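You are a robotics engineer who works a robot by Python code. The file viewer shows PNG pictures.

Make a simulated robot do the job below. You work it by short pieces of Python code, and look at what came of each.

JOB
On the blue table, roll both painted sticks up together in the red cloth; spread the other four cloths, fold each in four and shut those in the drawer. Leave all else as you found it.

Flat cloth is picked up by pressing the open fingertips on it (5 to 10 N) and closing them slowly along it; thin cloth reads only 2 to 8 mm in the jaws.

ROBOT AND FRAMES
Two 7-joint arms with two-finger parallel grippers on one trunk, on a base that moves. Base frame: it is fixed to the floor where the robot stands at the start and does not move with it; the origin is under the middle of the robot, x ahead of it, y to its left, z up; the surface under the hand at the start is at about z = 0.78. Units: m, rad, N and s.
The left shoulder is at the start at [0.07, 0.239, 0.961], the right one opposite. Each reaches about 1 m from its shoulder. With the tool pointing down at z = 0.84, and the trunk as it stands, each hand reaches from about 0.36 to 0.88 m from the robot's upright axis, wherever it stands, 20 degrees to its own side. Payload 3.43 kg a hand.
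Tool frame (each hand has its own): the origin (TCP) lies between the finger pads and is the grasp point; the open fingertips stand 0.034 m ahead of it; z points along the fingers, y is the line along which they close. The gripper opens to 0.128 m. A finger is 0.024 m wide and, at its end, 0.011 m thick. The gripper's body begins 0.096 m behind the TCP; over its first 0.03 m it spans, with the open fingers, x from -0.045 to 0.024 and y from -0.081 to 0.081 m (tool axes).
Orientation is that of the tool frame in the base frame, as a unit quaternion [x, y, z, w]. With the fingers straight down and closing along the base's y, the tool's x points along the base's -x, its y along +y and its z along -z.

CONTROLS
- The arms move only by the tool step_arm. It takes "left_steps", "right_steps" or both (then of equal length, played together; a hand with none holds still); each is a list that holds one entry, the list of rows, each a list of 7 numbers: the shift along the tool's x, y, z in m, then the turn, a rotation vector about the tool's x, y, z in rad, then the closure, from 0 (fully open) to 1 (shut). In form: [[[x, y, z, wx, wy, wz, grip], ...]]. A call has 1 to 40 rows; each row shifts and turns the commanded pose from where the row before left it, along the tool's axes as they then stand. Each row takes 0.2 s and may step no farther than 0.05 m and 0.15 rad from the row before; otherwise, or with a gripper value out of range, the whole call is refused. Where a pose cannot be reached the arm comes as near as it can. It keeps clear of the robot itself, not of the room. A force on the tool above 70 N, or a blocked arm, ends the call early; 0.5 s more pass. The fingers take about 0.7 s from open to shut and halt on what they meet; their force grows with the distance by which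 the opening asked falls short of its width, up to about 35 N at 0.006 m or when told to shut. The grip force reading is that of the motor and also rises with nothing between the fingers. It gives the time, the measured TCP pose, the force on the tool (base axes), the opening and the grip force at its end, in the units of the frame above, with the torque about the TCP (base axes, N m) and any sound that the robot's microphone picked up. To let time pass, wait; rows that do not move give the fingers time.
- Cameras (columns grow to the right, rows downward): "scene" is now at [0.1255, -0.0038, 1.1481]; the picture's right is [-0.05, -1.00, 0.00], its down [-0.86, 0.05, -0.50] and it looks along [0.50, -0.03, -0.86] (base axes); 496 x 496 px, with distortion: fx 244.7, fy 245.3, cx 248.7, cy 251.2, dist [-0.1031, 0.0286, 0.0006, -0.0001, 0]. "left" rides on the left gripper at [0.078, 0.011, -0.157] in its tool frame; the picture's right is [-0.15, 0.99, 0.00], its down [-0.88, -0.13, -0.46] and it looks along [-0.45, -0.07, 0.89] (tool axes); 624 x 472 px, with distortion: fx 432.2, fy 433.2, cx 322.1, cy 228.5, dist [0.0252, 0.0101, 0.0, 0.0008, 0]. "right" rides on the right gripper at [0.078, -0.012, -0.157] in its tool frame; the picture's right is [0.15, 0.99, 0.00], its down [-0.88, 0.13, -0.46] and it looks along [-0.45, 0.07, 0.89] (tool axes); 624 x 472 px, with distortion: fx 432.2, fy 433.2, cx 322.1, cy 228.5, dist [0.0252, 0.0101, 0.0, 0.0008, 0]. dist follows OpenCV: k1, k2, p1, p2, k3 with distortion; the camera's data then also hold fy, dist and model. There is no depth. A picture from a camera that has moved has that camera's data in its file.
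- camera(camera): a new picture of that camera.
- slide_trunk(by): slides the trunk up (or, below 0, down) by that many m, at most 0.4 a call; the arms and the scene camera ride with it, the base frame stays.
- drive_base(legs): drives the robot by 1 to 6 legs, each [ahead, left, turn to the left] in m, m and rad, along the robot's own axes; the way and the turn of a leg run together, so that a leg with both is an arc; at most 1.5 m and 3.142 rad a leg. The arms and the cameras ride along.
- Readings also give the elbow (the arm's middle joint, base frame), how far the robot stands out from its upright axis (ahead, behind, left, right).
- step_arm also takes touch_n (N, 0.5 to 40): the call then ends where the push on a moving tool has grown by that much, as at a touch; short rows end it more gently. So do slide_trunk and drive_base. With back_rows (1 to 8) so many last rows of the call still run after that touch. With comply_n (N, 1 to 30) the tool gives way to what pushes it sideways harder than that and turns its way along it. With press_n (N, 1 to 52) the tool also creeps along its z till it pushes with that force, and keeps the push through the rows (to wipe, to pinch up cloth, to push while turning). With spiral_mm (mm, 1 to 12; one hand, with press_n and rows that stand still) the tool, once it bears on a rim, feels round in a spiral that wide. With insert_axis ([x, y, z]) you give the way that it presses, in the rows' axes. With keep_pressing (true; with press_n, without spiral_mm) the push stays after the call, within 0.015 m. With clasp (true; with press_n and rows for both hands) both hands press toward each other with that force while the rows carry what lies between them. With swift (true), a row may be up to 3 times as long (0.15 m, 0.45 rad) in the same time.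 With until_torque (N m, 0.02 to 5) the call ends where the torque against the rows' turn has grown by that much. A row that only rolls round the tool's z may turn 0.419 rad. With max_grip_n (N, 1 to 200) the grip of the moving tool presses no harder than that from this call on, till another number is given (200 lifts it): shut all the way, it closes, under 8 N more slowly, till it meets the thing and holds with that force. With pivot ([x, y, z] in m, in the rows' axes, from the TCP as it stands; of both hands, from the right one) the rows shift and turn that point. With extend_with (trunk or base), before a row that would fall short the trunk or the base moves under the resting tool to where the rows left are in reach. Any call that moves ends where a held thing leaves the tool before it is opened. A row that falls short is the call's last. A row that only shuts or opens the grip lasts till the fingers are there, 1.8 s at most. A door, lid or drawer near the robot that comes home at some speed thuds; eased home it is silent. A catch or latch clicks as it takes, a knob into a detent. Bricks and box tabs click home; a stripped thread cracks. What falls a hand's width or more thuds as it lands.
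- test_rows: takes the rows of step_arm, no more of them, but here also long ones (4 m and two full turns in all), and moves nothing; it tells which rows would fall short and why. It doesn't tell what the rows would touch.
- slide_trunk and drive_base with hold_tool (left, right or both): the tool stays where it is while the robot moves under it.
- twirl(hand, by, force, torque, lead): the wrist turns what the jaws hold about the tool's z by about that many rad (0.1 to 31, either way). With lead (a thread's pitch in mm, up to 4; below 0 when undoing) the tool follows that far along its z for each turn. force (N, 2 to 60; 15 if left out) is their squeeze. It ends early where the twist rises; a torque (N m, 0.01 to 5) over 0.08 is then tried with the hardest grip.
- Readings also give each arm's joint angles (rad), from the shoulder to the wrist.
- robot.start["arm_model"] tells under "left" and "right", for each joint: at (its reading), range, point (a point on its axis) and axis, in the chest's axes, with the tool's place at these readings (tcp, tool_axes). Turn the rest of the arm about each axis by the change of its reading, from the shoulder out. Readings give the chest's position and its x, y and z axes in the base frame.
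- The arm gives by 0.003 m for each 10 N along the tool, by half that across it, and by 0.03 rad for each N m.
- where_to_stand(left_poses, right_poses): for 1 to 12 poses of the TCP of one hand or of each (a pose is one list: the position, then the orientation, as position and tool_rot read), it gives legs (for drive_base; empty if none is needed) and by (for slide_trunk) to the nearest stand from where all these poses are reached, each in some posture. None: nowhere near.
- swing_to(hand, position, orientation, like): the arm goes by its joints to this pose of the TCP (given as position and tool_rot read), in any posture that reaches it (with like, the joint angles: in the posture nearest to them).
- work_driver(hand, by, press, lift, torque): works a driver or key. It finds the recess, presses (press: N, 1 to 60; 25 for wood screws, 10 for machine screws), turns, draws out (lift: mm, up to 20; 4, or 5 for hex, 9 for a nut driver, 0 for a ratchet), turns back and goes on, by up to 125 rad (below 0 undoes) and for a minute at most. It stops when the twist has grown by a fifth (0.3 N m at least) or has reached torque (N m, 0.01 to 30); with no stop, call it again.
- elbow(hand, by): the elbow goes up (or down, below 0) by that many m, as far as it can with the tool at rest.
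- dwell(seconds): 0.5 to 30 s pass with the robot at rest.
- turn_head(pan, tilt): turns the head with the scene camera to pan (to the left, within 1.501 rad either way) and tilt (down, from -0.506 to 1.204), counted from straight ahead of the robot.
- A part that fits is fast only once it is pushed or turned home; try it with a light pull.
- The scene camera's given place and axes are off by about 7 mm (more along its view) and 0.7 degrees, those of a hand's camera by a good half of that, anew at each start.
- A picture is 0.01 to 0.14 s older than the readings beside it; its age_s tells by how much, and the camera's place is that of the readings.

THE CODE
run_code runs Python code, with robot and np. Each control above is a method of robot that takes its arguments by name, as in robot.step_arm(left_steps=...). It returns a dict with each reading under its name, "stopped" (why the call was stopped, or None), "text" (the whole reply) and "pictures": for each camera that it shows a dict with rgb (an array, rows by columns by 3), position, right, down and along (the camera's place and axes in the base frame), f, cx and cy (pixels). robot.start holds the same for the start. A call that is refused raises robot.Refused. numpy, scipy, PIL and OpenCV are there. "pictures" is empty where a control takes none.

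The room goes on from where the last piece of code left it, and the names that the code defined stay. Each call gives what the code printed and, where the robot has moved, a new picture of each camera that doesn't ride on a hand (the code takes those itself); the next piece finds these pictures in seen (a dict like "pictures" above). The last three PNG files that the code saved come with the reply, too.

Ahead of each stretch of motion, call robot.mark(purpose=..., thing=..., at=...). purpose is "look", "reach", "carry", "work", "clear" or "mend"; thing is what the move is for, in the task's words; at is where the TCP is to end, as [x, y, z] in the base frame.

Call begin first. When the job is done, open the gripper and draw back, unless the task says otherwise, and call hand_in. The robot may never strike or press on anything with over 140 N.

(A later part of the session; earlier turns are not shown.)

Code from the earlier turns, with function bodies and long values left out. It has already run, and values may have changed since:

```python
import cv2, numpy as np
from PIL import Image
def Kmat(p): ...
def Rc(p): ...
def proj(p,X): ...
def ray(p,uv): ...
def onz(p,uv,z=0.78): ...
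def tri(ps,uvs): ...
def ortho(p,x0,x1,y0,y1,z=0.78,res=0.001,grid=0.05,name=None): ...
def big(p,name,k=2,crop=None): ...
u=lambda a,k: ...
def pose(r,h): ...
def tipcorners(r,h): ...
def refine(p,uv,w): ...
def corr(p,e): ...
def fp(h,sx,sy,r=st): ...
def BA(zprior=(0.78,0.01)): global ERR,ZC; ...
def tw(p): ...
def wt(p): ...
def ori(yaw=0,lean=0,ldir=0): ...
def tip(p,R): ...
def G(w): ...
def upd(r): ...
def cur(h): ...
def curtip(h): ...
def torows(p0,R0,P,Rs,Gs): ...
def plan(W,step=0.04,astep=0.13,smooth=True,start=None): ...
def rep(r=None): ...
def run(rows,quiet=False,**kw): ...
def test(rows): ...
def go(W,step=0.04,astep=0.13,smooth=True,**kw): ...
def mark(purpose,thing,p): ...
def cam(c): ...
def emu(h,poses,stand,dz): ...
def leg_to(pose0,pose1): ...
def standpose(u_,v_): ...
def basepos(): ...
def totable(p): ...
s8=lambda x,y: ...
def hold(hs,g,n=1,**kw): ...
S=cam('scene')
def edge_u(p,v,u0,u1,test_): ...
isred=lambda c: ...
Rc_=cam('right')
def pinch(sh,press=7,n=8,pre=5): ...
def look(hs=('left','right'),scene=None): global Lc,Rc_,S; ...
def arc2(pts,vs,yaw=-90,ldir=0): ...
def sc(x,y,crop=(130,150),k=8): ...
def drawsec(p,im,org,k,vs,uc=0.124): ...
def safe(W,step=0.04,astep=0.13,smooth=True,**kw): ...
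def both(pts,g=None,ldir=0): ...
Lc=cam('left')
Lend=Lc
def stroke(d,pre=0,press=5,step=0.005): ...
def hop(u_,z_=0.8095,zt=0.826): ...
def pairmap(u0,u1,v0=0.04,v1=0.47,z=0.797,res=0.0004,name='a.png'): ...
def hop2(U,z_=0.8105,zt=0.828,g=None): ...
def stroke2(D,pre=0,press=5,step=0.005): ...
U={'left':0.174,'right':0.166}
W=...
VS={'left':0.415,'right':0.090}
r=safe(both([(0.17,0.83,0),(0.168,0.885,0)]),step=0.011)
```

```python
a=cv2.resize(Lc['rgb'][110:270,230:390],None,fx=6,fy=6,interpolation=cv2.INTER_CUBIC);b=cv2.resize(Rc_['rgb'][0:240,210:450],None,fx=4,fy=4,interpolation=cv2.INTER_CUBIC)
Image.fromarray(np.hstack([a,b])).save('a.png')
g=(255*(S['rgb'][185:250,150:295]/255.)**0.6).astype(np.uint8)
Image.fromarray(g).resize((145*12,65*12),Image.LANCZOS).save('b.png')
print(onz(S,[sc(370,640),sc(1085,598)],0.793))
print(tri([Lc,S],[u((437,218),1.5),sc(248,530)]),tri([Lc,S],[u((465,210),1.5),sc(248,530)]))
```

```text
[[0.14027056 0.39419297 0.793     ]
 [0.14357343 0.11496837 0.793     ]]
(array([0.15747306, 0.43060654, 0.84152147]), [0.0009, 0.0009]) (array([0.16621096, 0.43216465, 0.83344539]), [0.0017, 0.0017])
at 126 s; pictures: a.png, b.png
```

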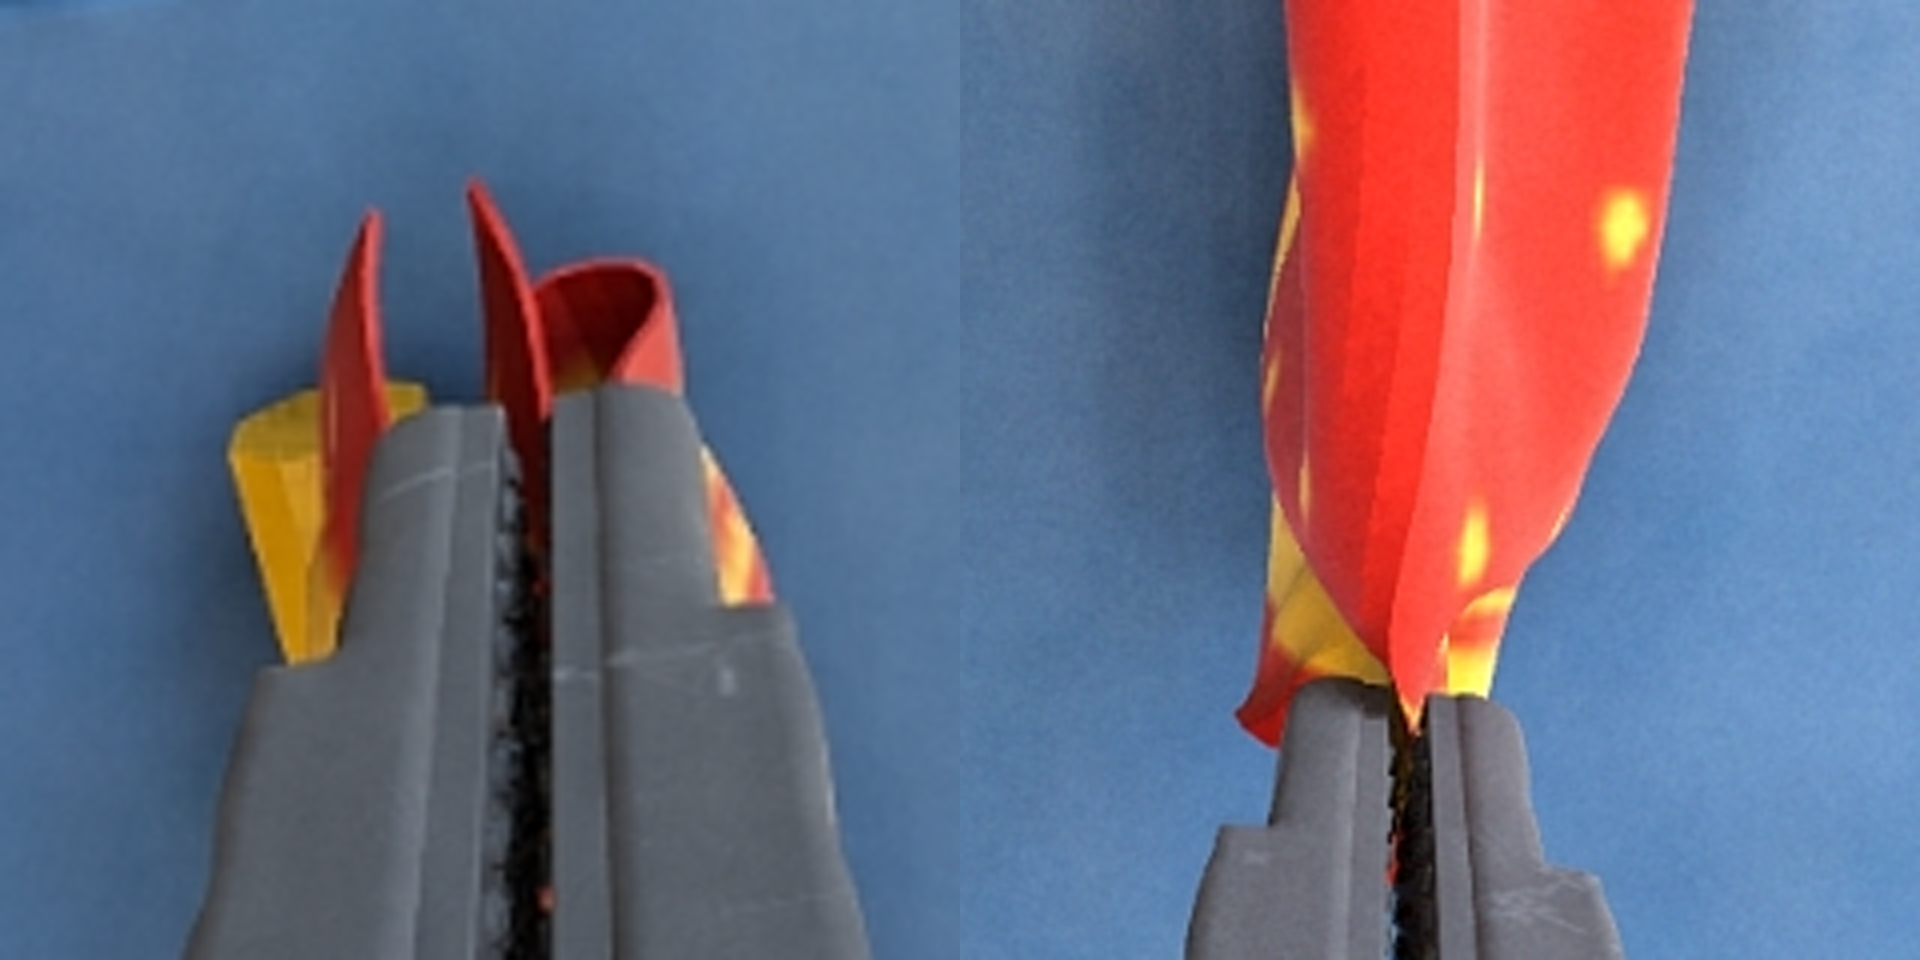

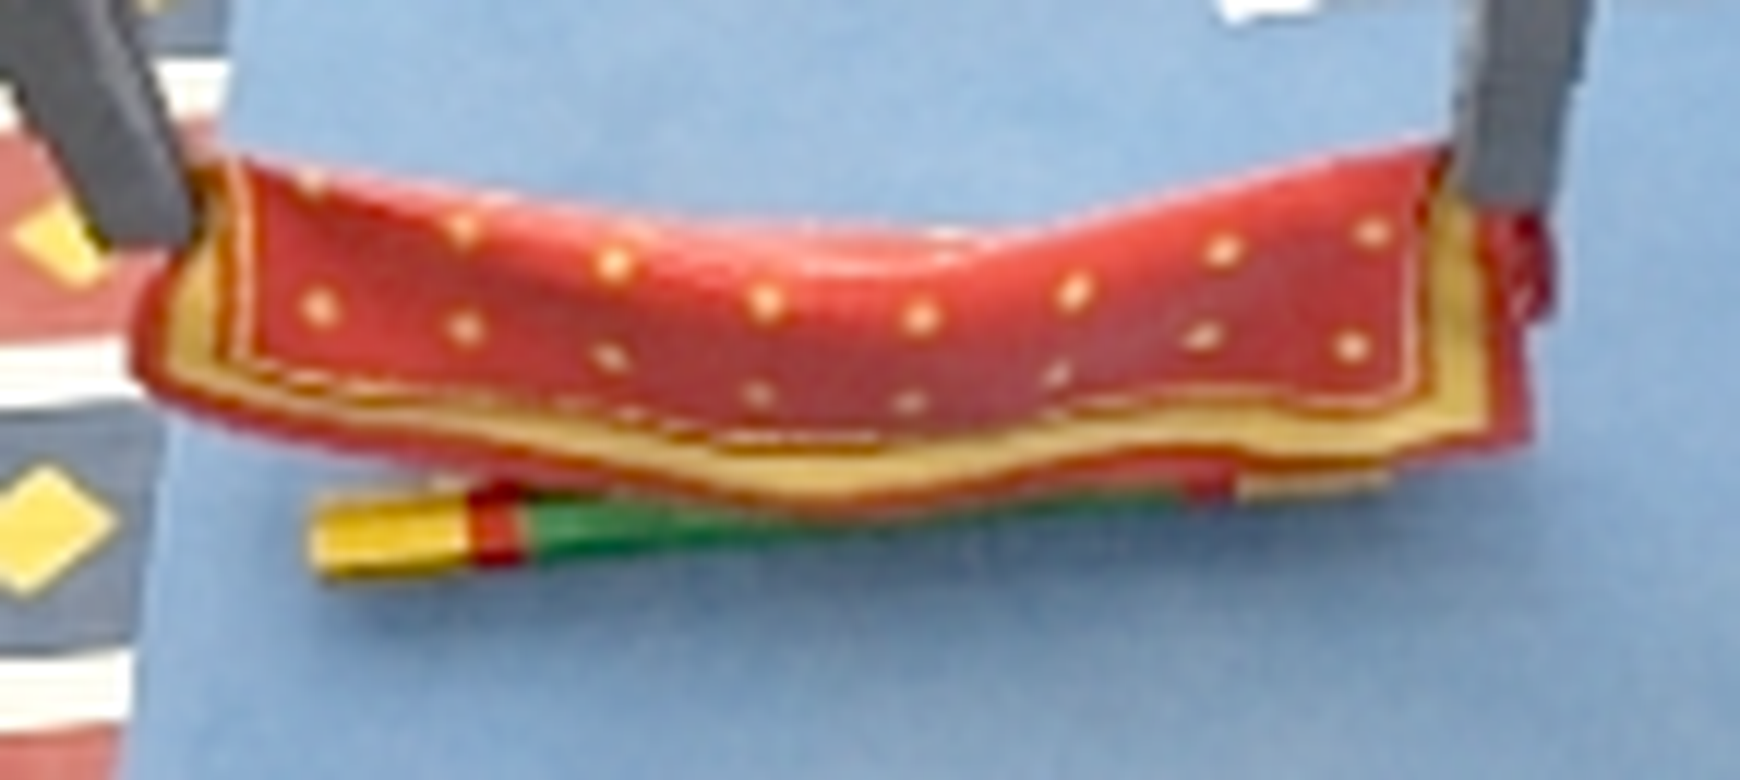

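```python
mark('mend','red cloth',[0.27,0.09,0.80])
r=safe(both([(0.205,0.875,5),(0.212,0.855,10),(0.235,0.83,20),(0.262,0.808,28),(0.275,0.80,30)]),step=[0.014,0.012,0.012,0.012,0.01],astep=0.1);look(scene=(130,150,330,290,8))
```

```text
NOT RUN: left hand would fall short: row 12, 13 (row 12: the arm is stretched; short by 0.012 m and 0.035 rad; no clear posture reaches the last pose from here; it does with the base 0.1 m ahead and 0.0 to the left; it does with the tool turned by [0.052, -0.524, 0.0] rad about the base axes; with extend_with the robot looks for a place from which the rows are in reach)
right hand would fall short: row 11, 12, 13 (row 11: the arm is stretched; short by 0.005 m and 0.017 rad; no clear posture reaches the last pose from here; it does with the base 0.1 m ahead and 0.0 to the left and the trunk moved by -0.15; it does with the tool turned by [0.367, -0.332, -0.192] rad about the base axes; with extend_with the robot looks for a place from which the rows are in reach)
at 126 s; pictures: scene, h.png, s.png
```

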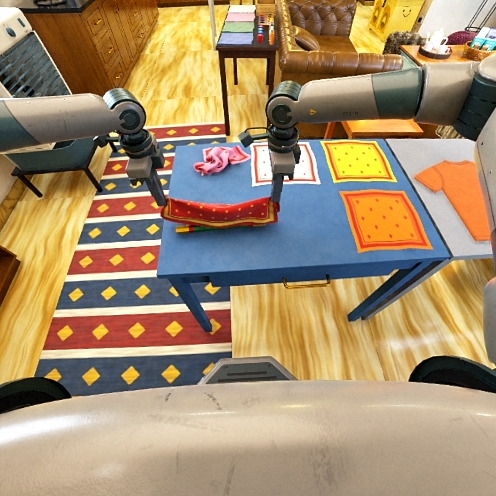

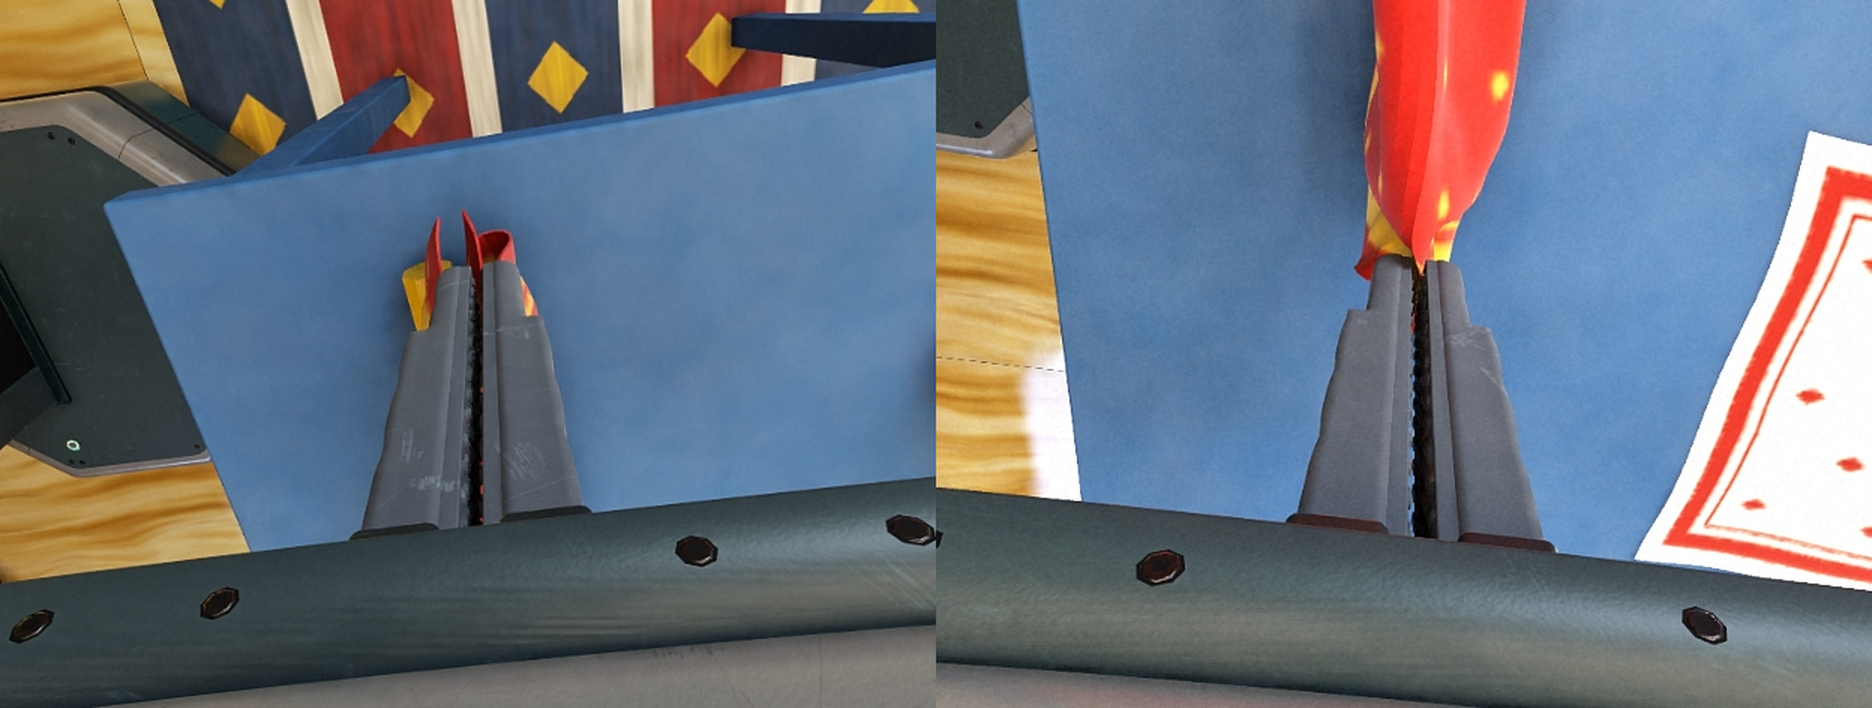

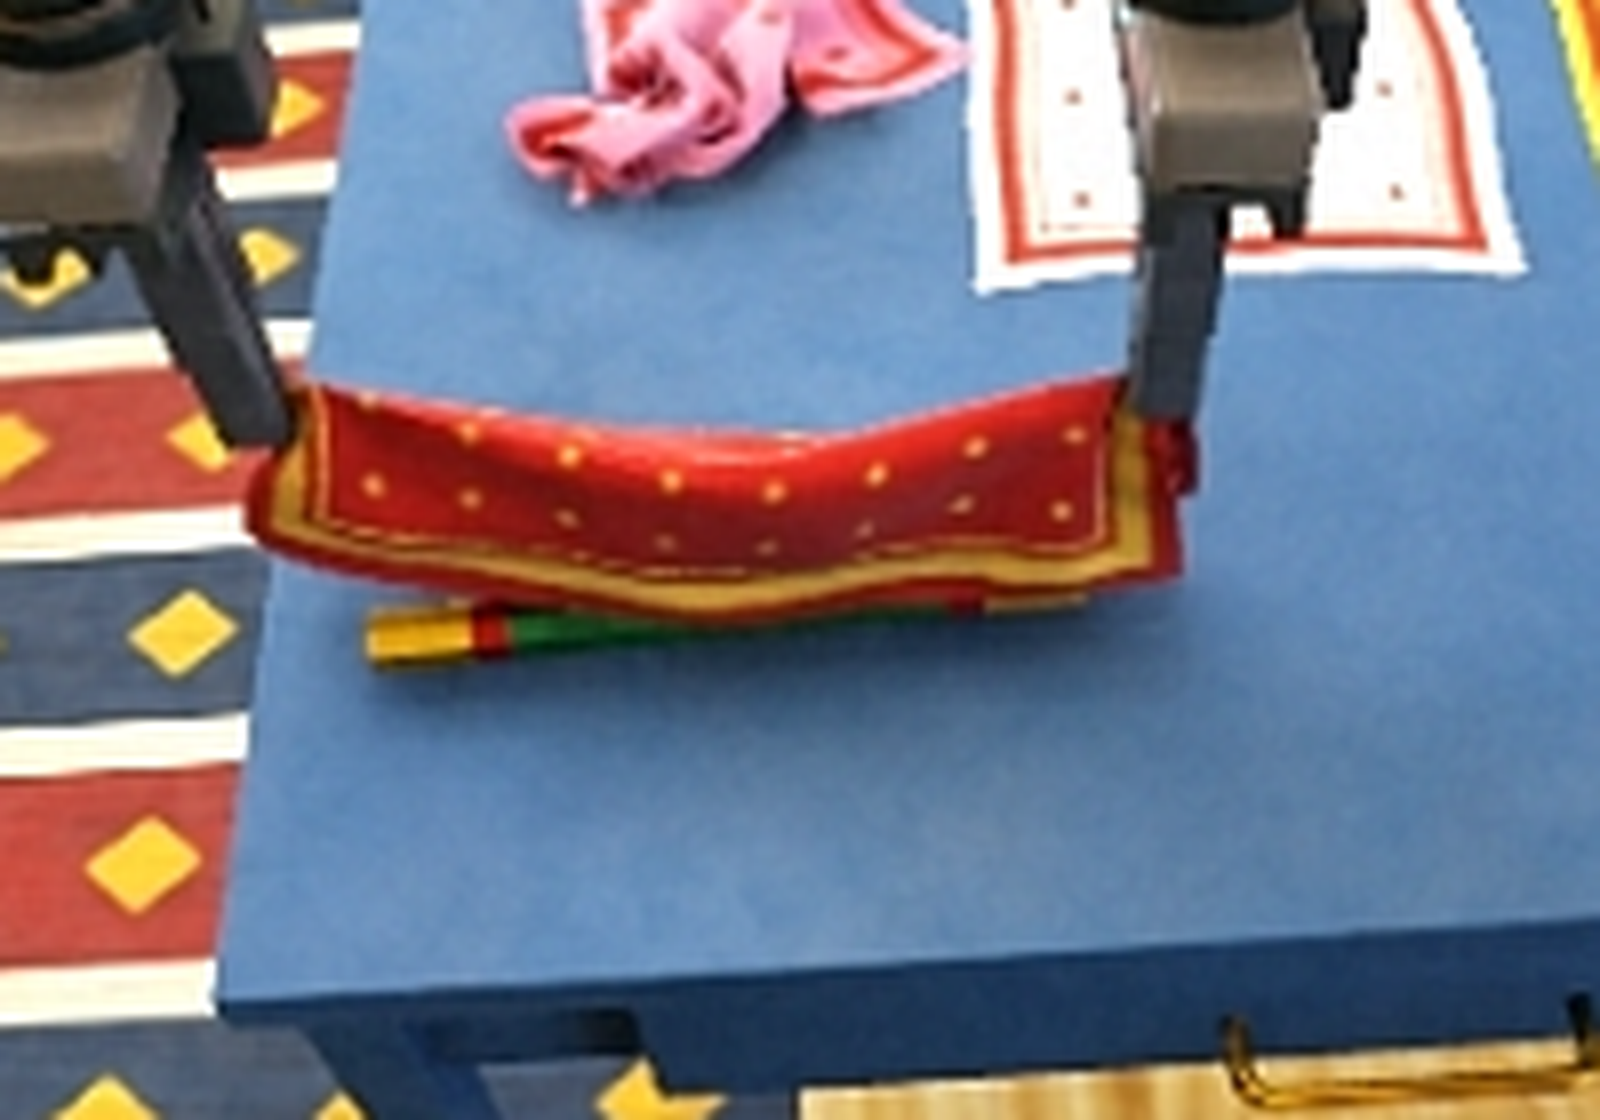

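```python
mark('mend','red cloth',[0.112,0.09,0.802])
r=safe(both([(0.15,0.902,0),(0.07,0.90,0),(0.052,0.872,4),(0.058,0.85,10),(0.082,0.826,18),(0.104,0.808,25),(0.112,0.803,25)]),step=[0.014,0.018,0.014,0.012,0.012,0.01,0.008],astep=0.1);look(scene=(130,170,330,290,8))
```

```text
l tip [0.1145 0.4151 0.8028] z [-0.42  0.   -0.91] y [ 0.91 -0.   -0.42] F [-0.4 -0.3  0.5] open 0.0023 gf 34.9
r tip [0.1089 0.0898 0.8036] z [-0.42 -0.01 -0.91] y [ 0.91 -0.   -0.42] F [0.2 1.5 1.5] open 0.0028 gf 31.8
t=130.3
at 130 s; pictures: scene, h.png, s.png
```

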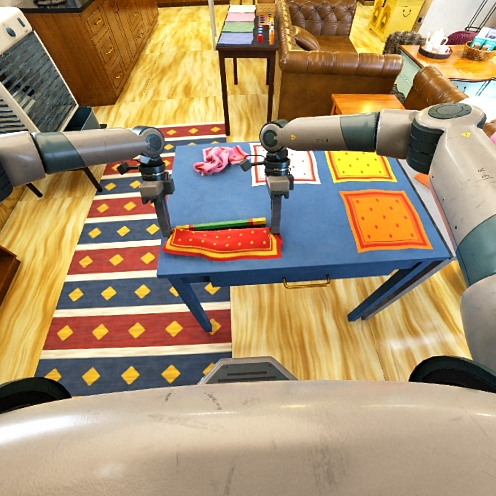

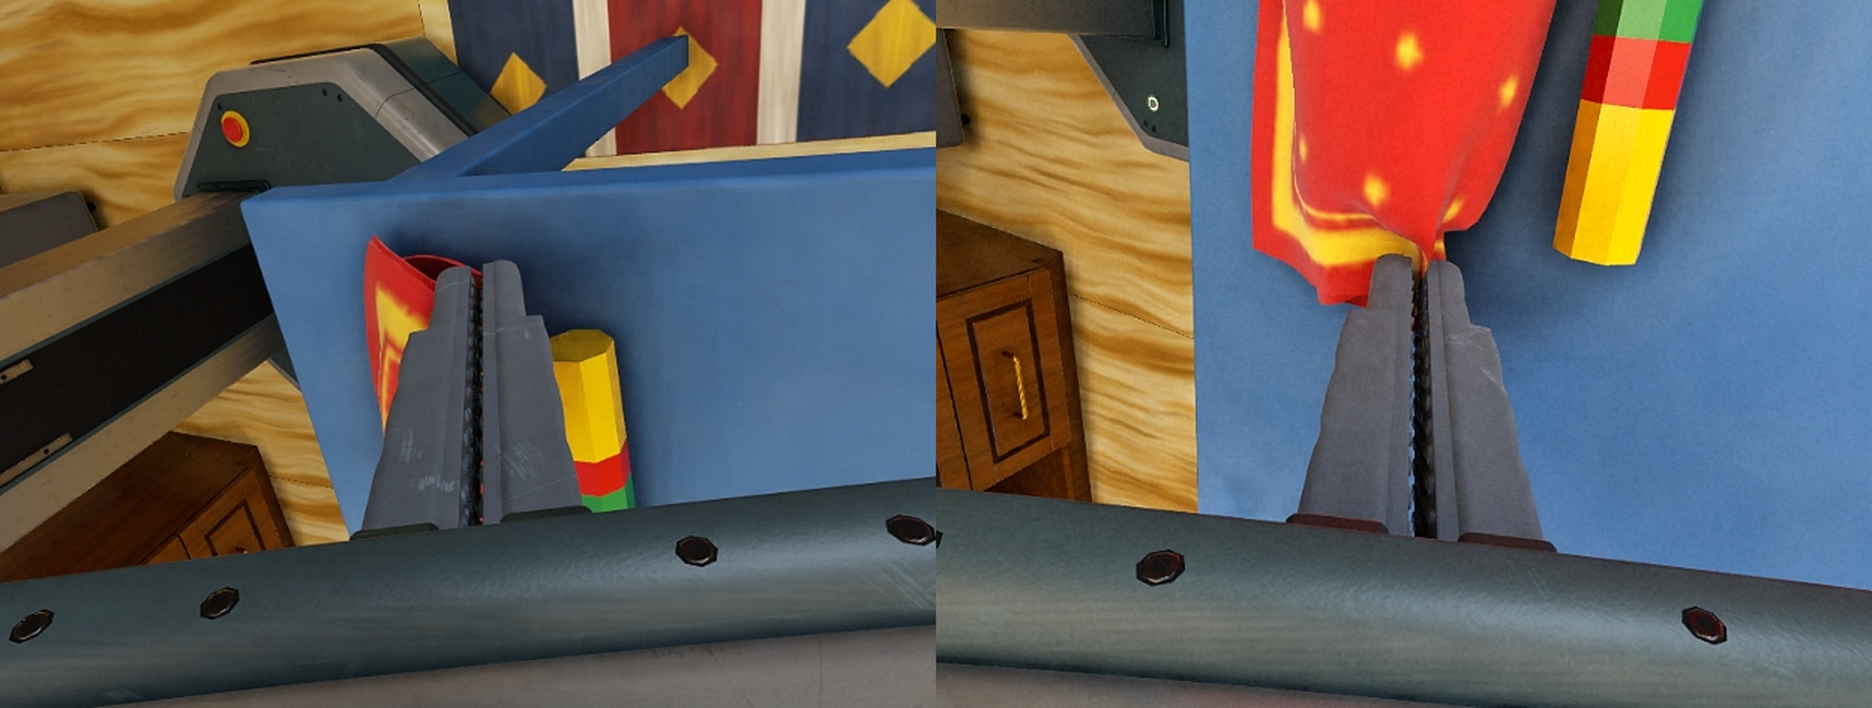

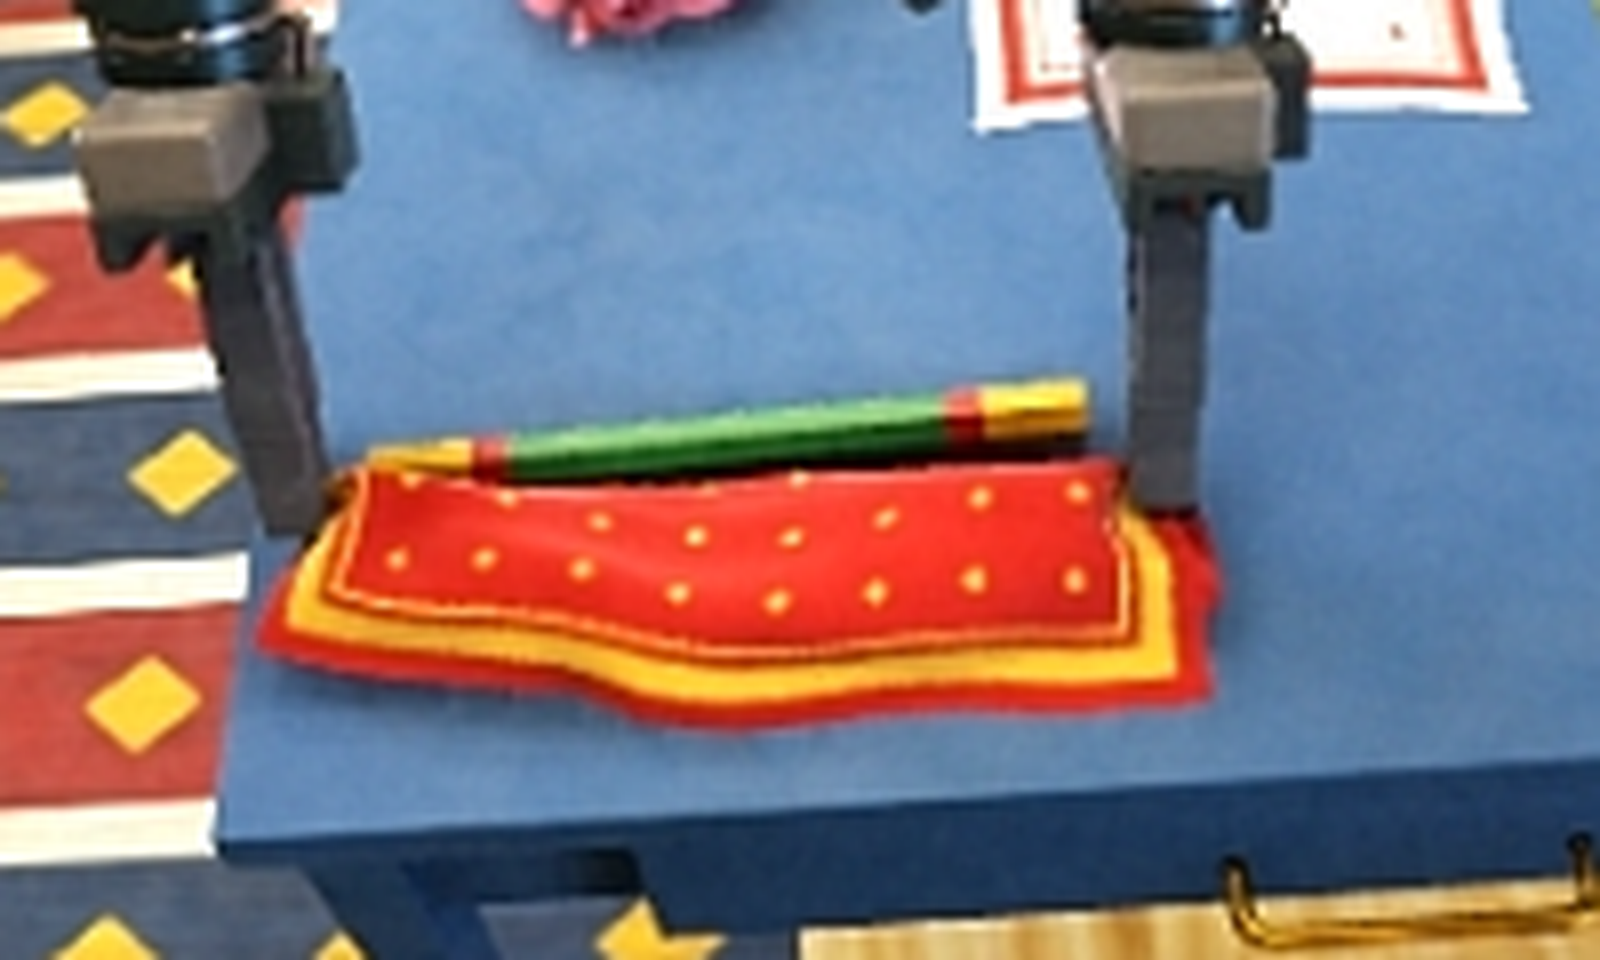

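```python
W={'left':[([0.112,0.418,0.808],None,G(0.022)),([0.118,0.43,0.85],ori(-90,12,0),None),([0.08,0.43,0.89],ori(-90),G(0.036))],
   'right':[([0.107,0.087,0.808],None,G(0.022)),([0.12,0.08,0.85],ori(-90,12,0),None),([0.144,0.21,0.865],ori(-90),G(0.04))]}
mark('mend','painted stick',[0.144,0.21,0.865])
r=safe(W,step=[0.002,0.016,0.03],astep=0.1);look(scene=(130,170,330,290,8));pairmap(0.0,0.19,z=0.792)
```

```text
l tip [0.081  0.4292 0.8903] z [-0. -0. -1.] y [ 1. -0. -0.] F [0.2 0.3 0.1] open 0.0359 gf 0.1
r tip [0.1443 0.2092 0.865 ] z [-0.01  0.   -1.  ] y [ 1.    0.   -0.01] F [ 0.3 -0.5  0.7] open 0.0391 gf 0.1
t=133.4
at 133 s; pictures: scene, h.png, s.png, a.png
```

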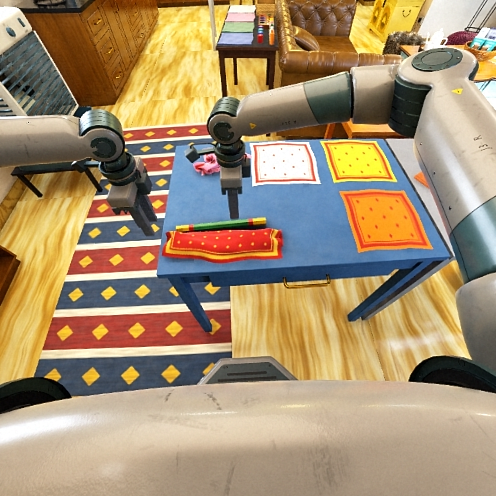

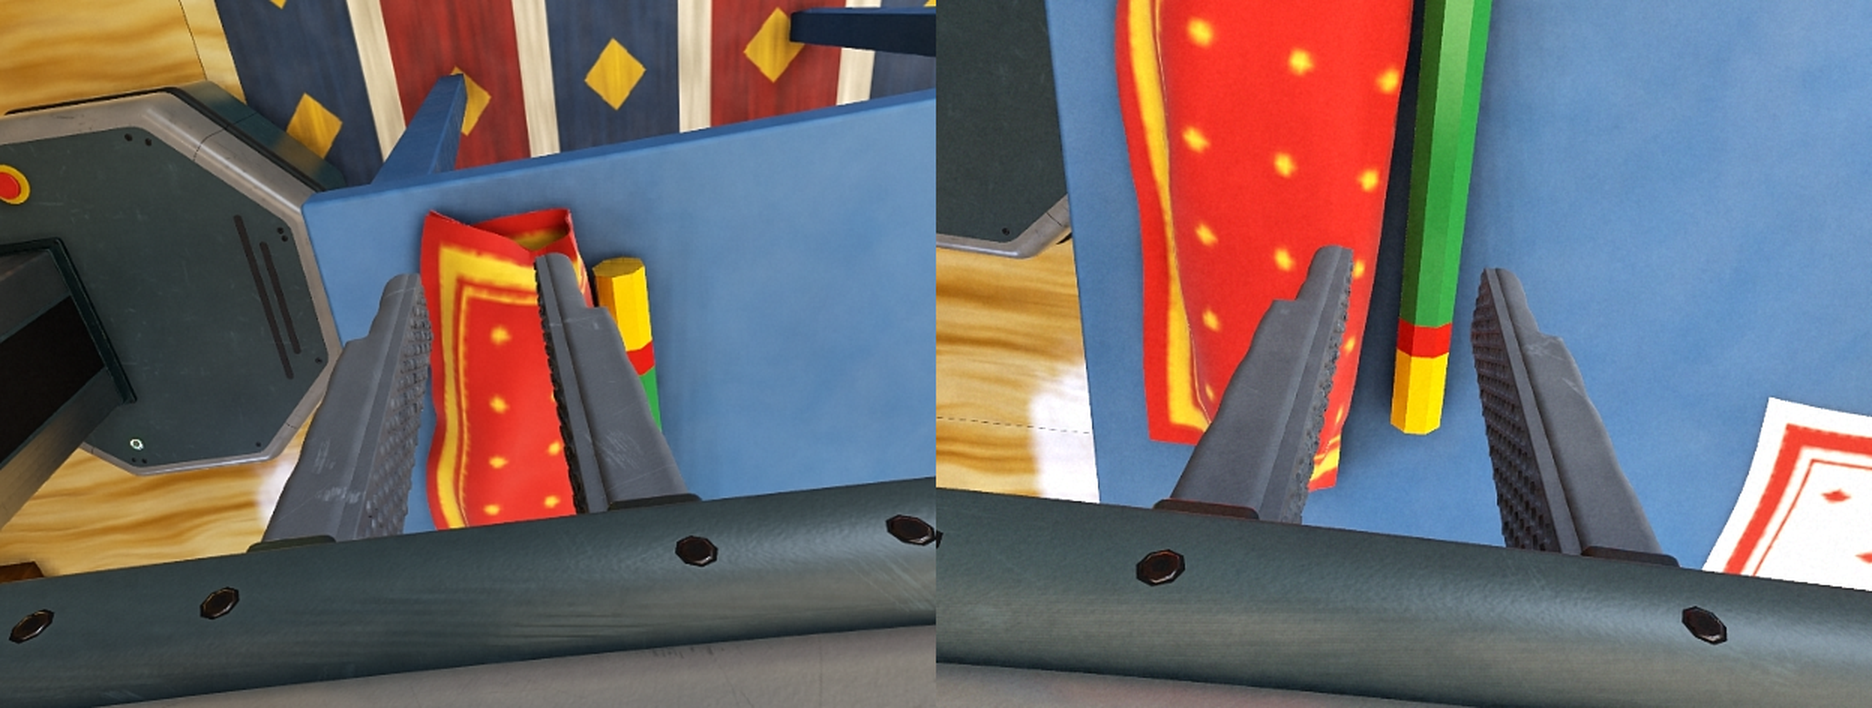

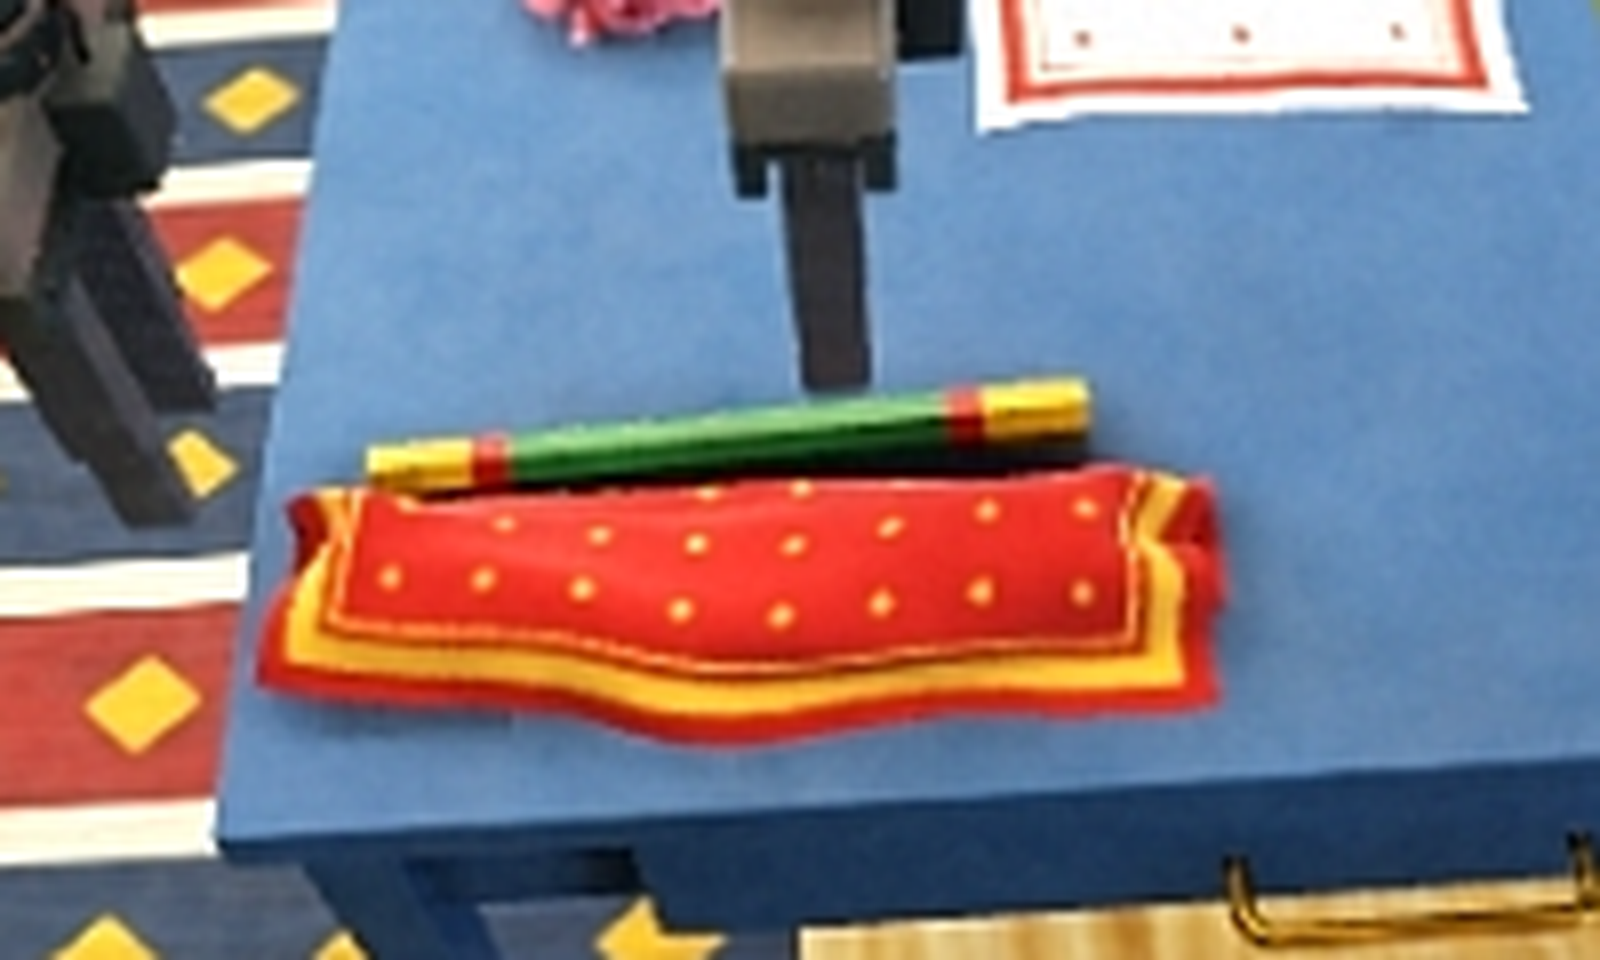

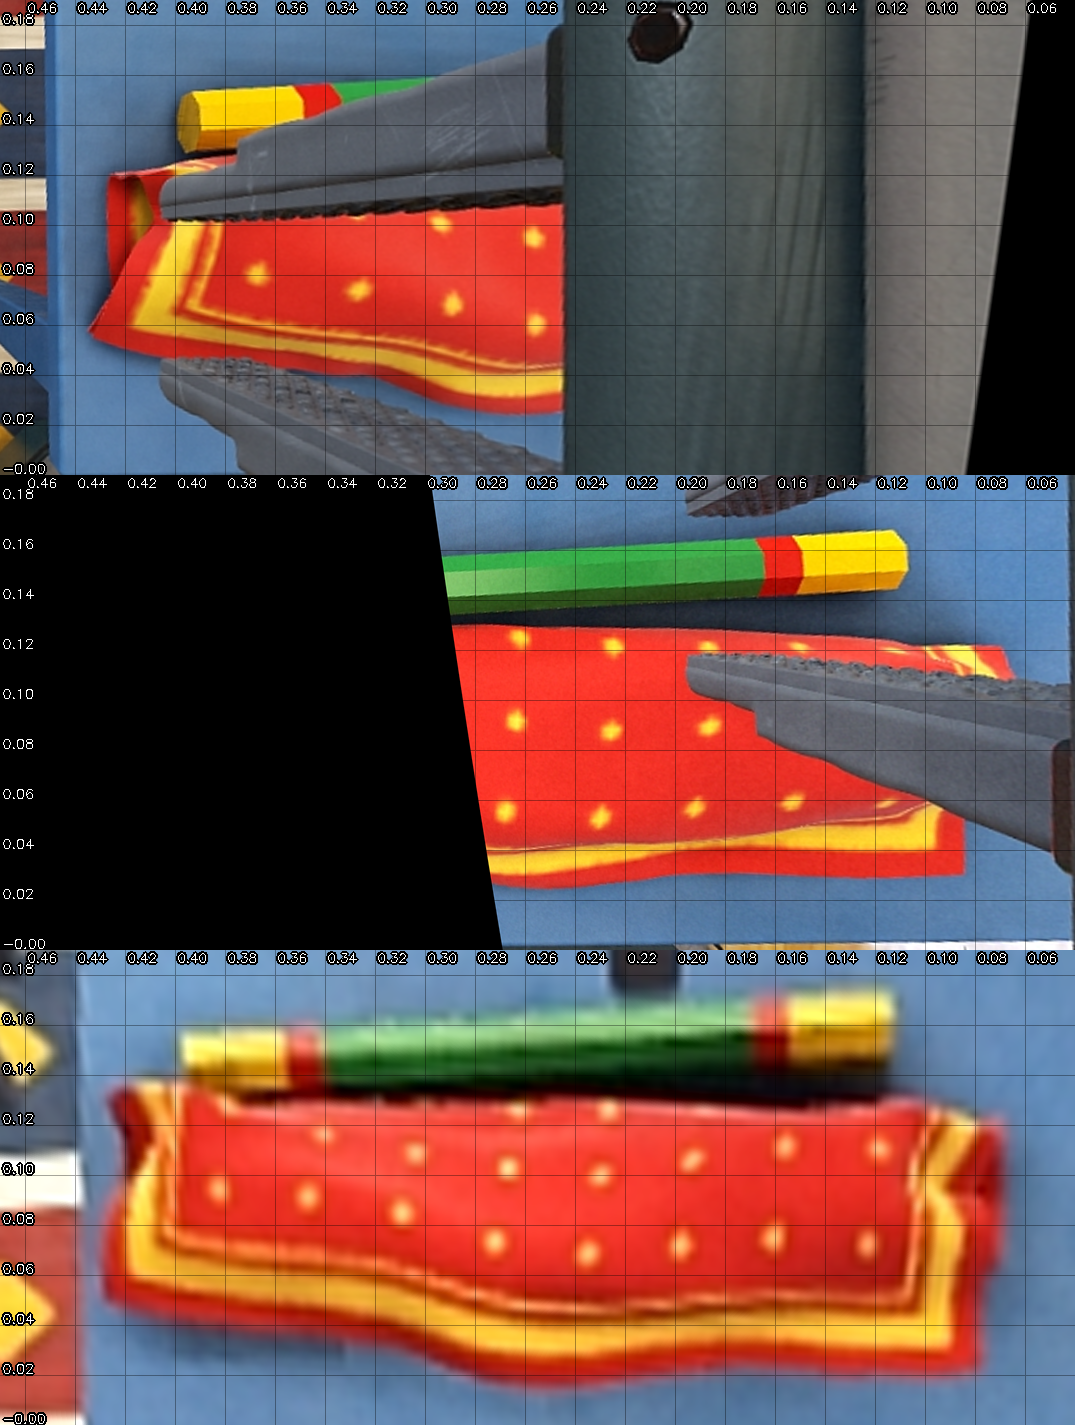

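```python
c2=(130,170)
print('left corner',tri([Lc,S],[u((431,211),1.5),sc(257,688,c2)]),'yellow corner',tri([Lc,S],[u((441,248),1.5),sc(283,662,c2)]))
print('dots',tri([Lc,S],[u((500,335),1.5),sc(391,578,c2)]),tri([Lc,S],[u((499,404),1.5),sc(484,580,c2)]),tri([Lc,S],[u((497,462),1.5),sc(582,589,c2)]))
print('R corner',tri([Rc_,S],[u((1151-936,440),1.5),sc(1218,702,c2)]),'dot',tri([Rc_,S],[u((1212-936,321),1.5),sc(981,593,c2)]))
mark('mend','painted stick',[0.151,0.21,0.786])
r=safe({'right':[([0.152,0.21,0.83],ori(-87),G(0.034)),([0.152,0.21,0.786],None,None)]},step=[0.016,0.012])
r=hold(['right'],1.0,quiet=True);rep(r)
if 0.02<r['right_opening']<0.03:
    mark('mend','painted stick',[0.215,-0.045,0.787])
    r=safe({'right':[([0.16,0.205,0.84],None,None),([0.213,-0.04,0.84],ori(0),None),([0.215,-0.045,0.81],None,None),([0.215,-0.045,0.787],None,None)]},step=[0.018,0.035,0.02,0.009])
look(scene=(130,170,330,290,8))
```

```text
left corner (array([0.05602371, 0.43153217, 0.78000672]), [0.0006, 0.0006]) yellow corner (array([0.05877507, 0.41754935, 0.79369553]), [0.0011, 0.0011])
dots (array([0.08133552, 0.37602349, 0.81047073]), [0.0001, 0.0001]) (array([0.07583482, 0.34055199, 0.81431319]), [0.0001, 0.0001]) (array([0.07007261, 0.30494356, 0.81352112]), [0.0002, 0.0002])
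R corner (array([0.02753619, 0.07686147, 0.78322709]), [0.0003, 0.0003]) dot (array([0.06413543, 0.16088195, 0.80774898]), [0.0003, 0.0003])
l tip [0.0806 0.4295 0.8902] z [-0. -0. -1.] y [ 1. -0. -0.] F [0.6 0.3 0.3] open 0.0359 gf 0.1
r tip [0.1514 0.2105 0.7863] z [ 0. -0. -1.] y [1.   0.05 0.  ] F [-0.2  0.2  0.6] open 0.0345 gf 0.1
t=135.4
l tip [0.0806 0.4295 0.8902] z [-0. -0. -1.] y [ 1. -0. -0.] F [0.4 0.7 0.1] open 0.0359 gf 0.0
r tip [0.1515 0.2107 0.7861] z [ 0. -0. -1.] y [1.   0.05 0.  ] F [-0.1  0.   0.6] open 0.023 gf 35.3
l tip [0.0807 0.4295 0.8902] z [-0. -0. -1.] y [ 1. -0. -0.] F [ 0.6  0.5 -0.1] open 0.0359 gf 0.0
r tip [ 0.215  -0.0452  0.7867] z [ 0. -0. -1.] y [ 0.  1. -0.] F [ 0.  -0.8 -0.5] open 0.023 gf 35.0
t=140.6
at 141 s; pictures: scene, h.png, s.png
```

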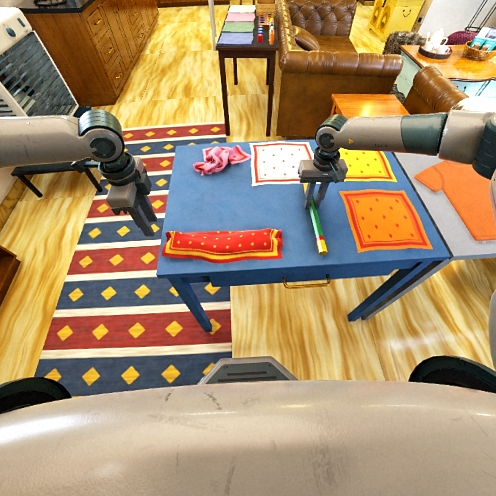

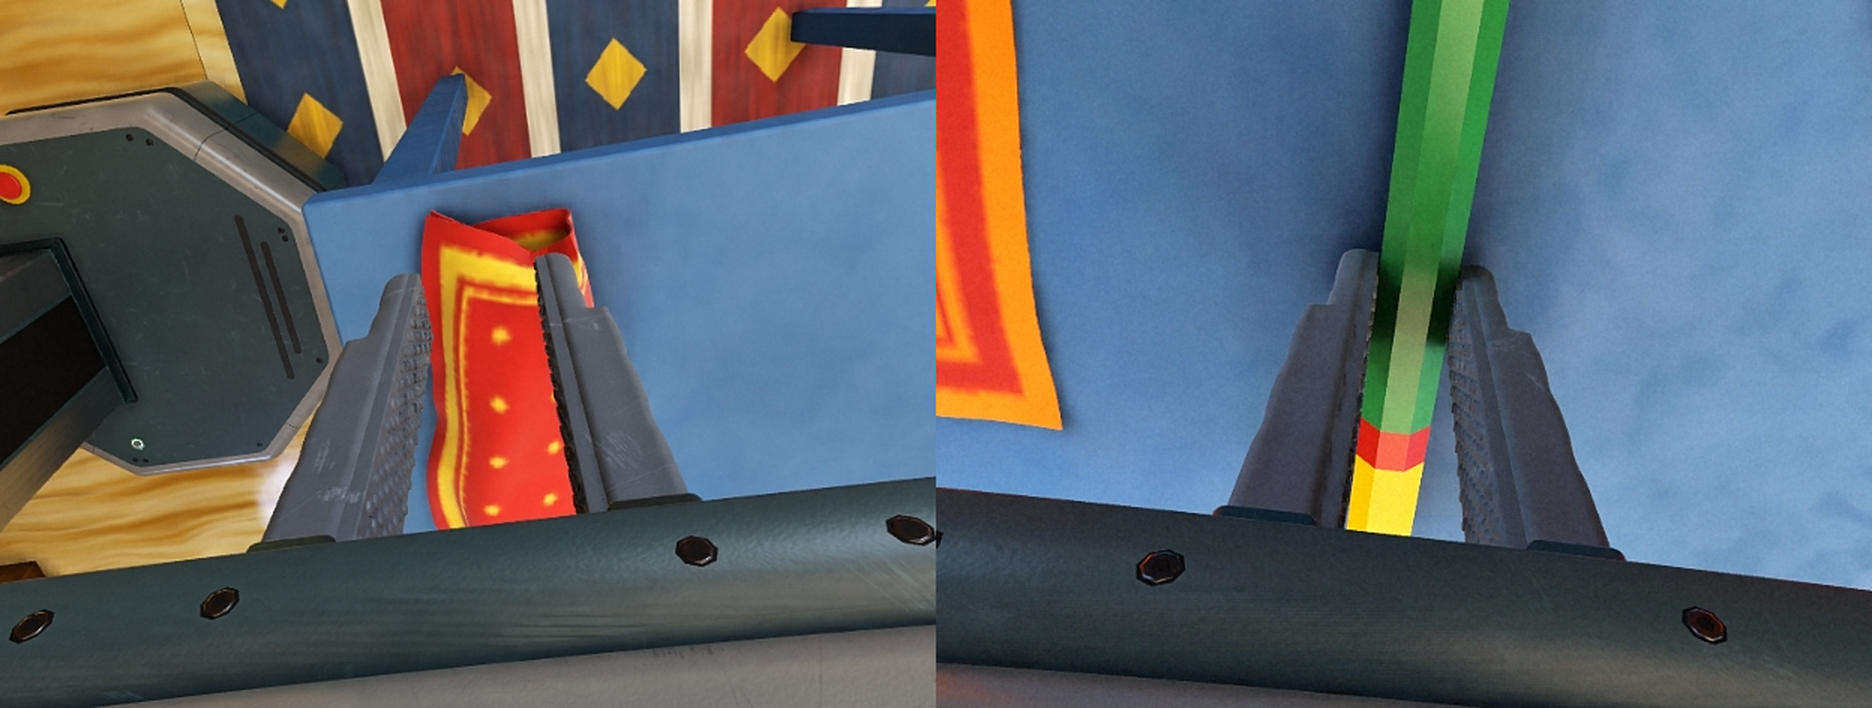

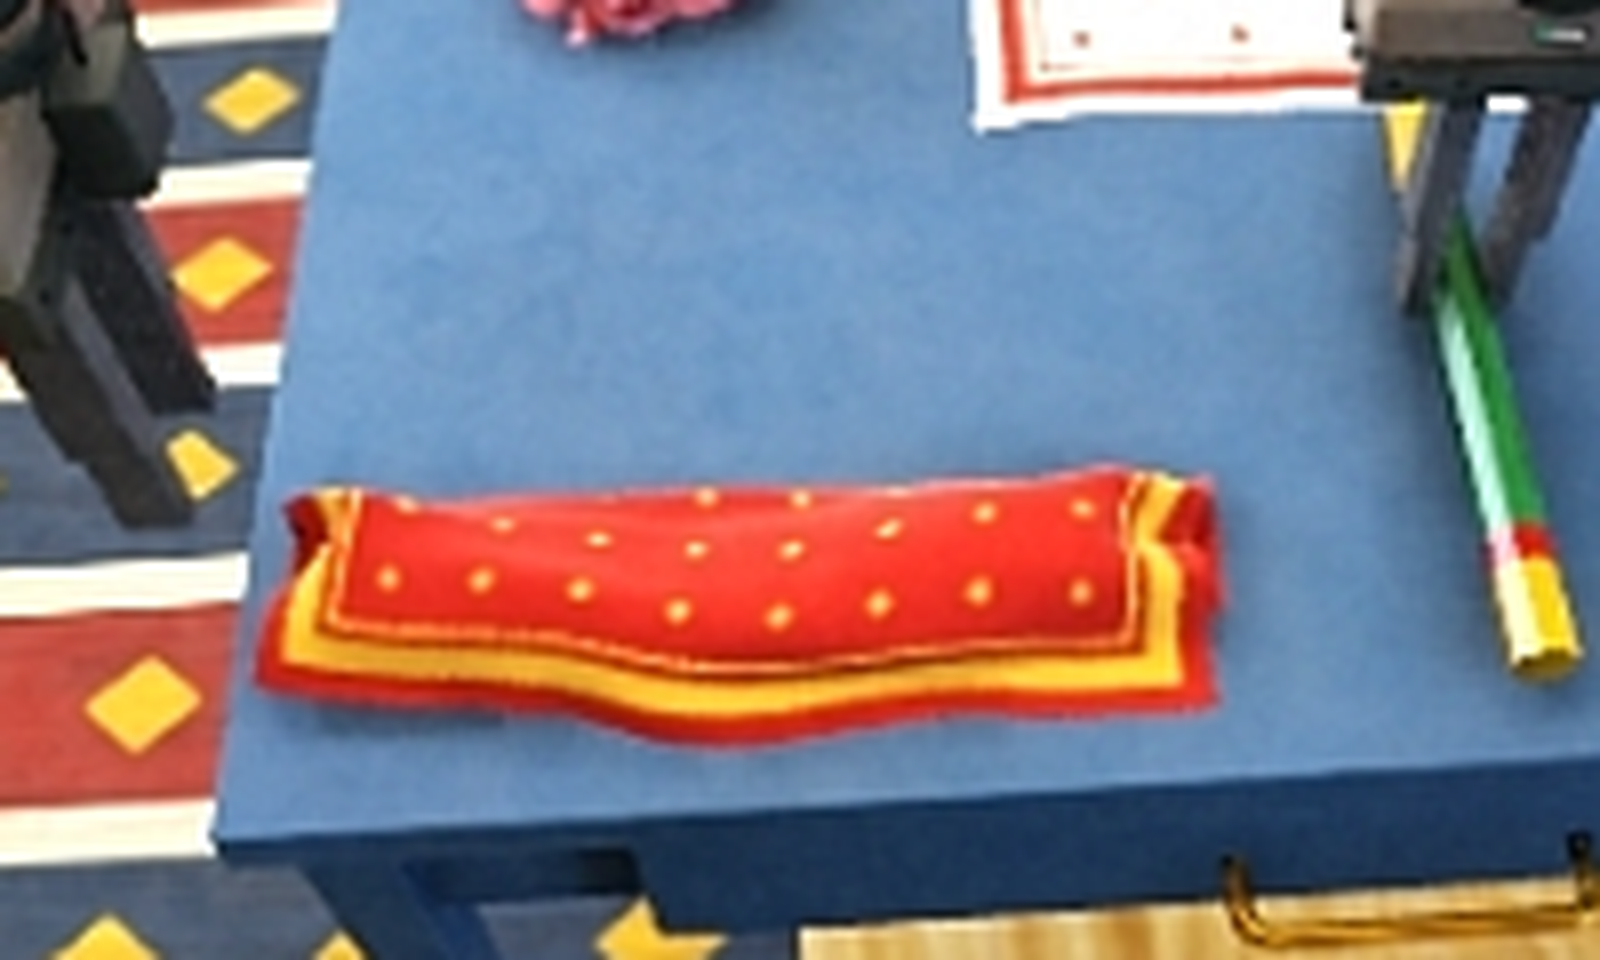

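```python
r=go({'right':[([0.215,-0.045,0.786],None,None)]},smooth=False,quiet=True)
r=hold(['right'],G(0.04),quiet=True)
W={'right':[([0.21,-0.04,0.835],None,None),([0.045,0.12,0.85],ori(-90),G(0.024)),([0.038,0.125,0.815],None,None)],
   'left':[([0.07,0.42,0.885],ori(-90,8,180),None),([0.012,0.365,0.83],ori(-90,48,180),G(0.03)),([0.012,0.36,0.803],None,None)]}
mark('mend','red cloth',[0.038,0.125,0.815])
r=safe(W,step=[0.02,0.035,0.015]);look();big(Lc,'l.png',3,(120,0,560,400))
```

```text
NOT RUN: left hand would fall short: row 10, 11, 12, 13, 14, 15, 16 (row 10: joint 4 at its end (1 is at the shoulder); short by 0.003 m and 0.017 rad; the last pose is in reach with the trunk moved by 0.05 m; with extend_with the robot looks for a place from which the rows are in reach)
at 142 s; pictures: scene, h.png, l.png
```

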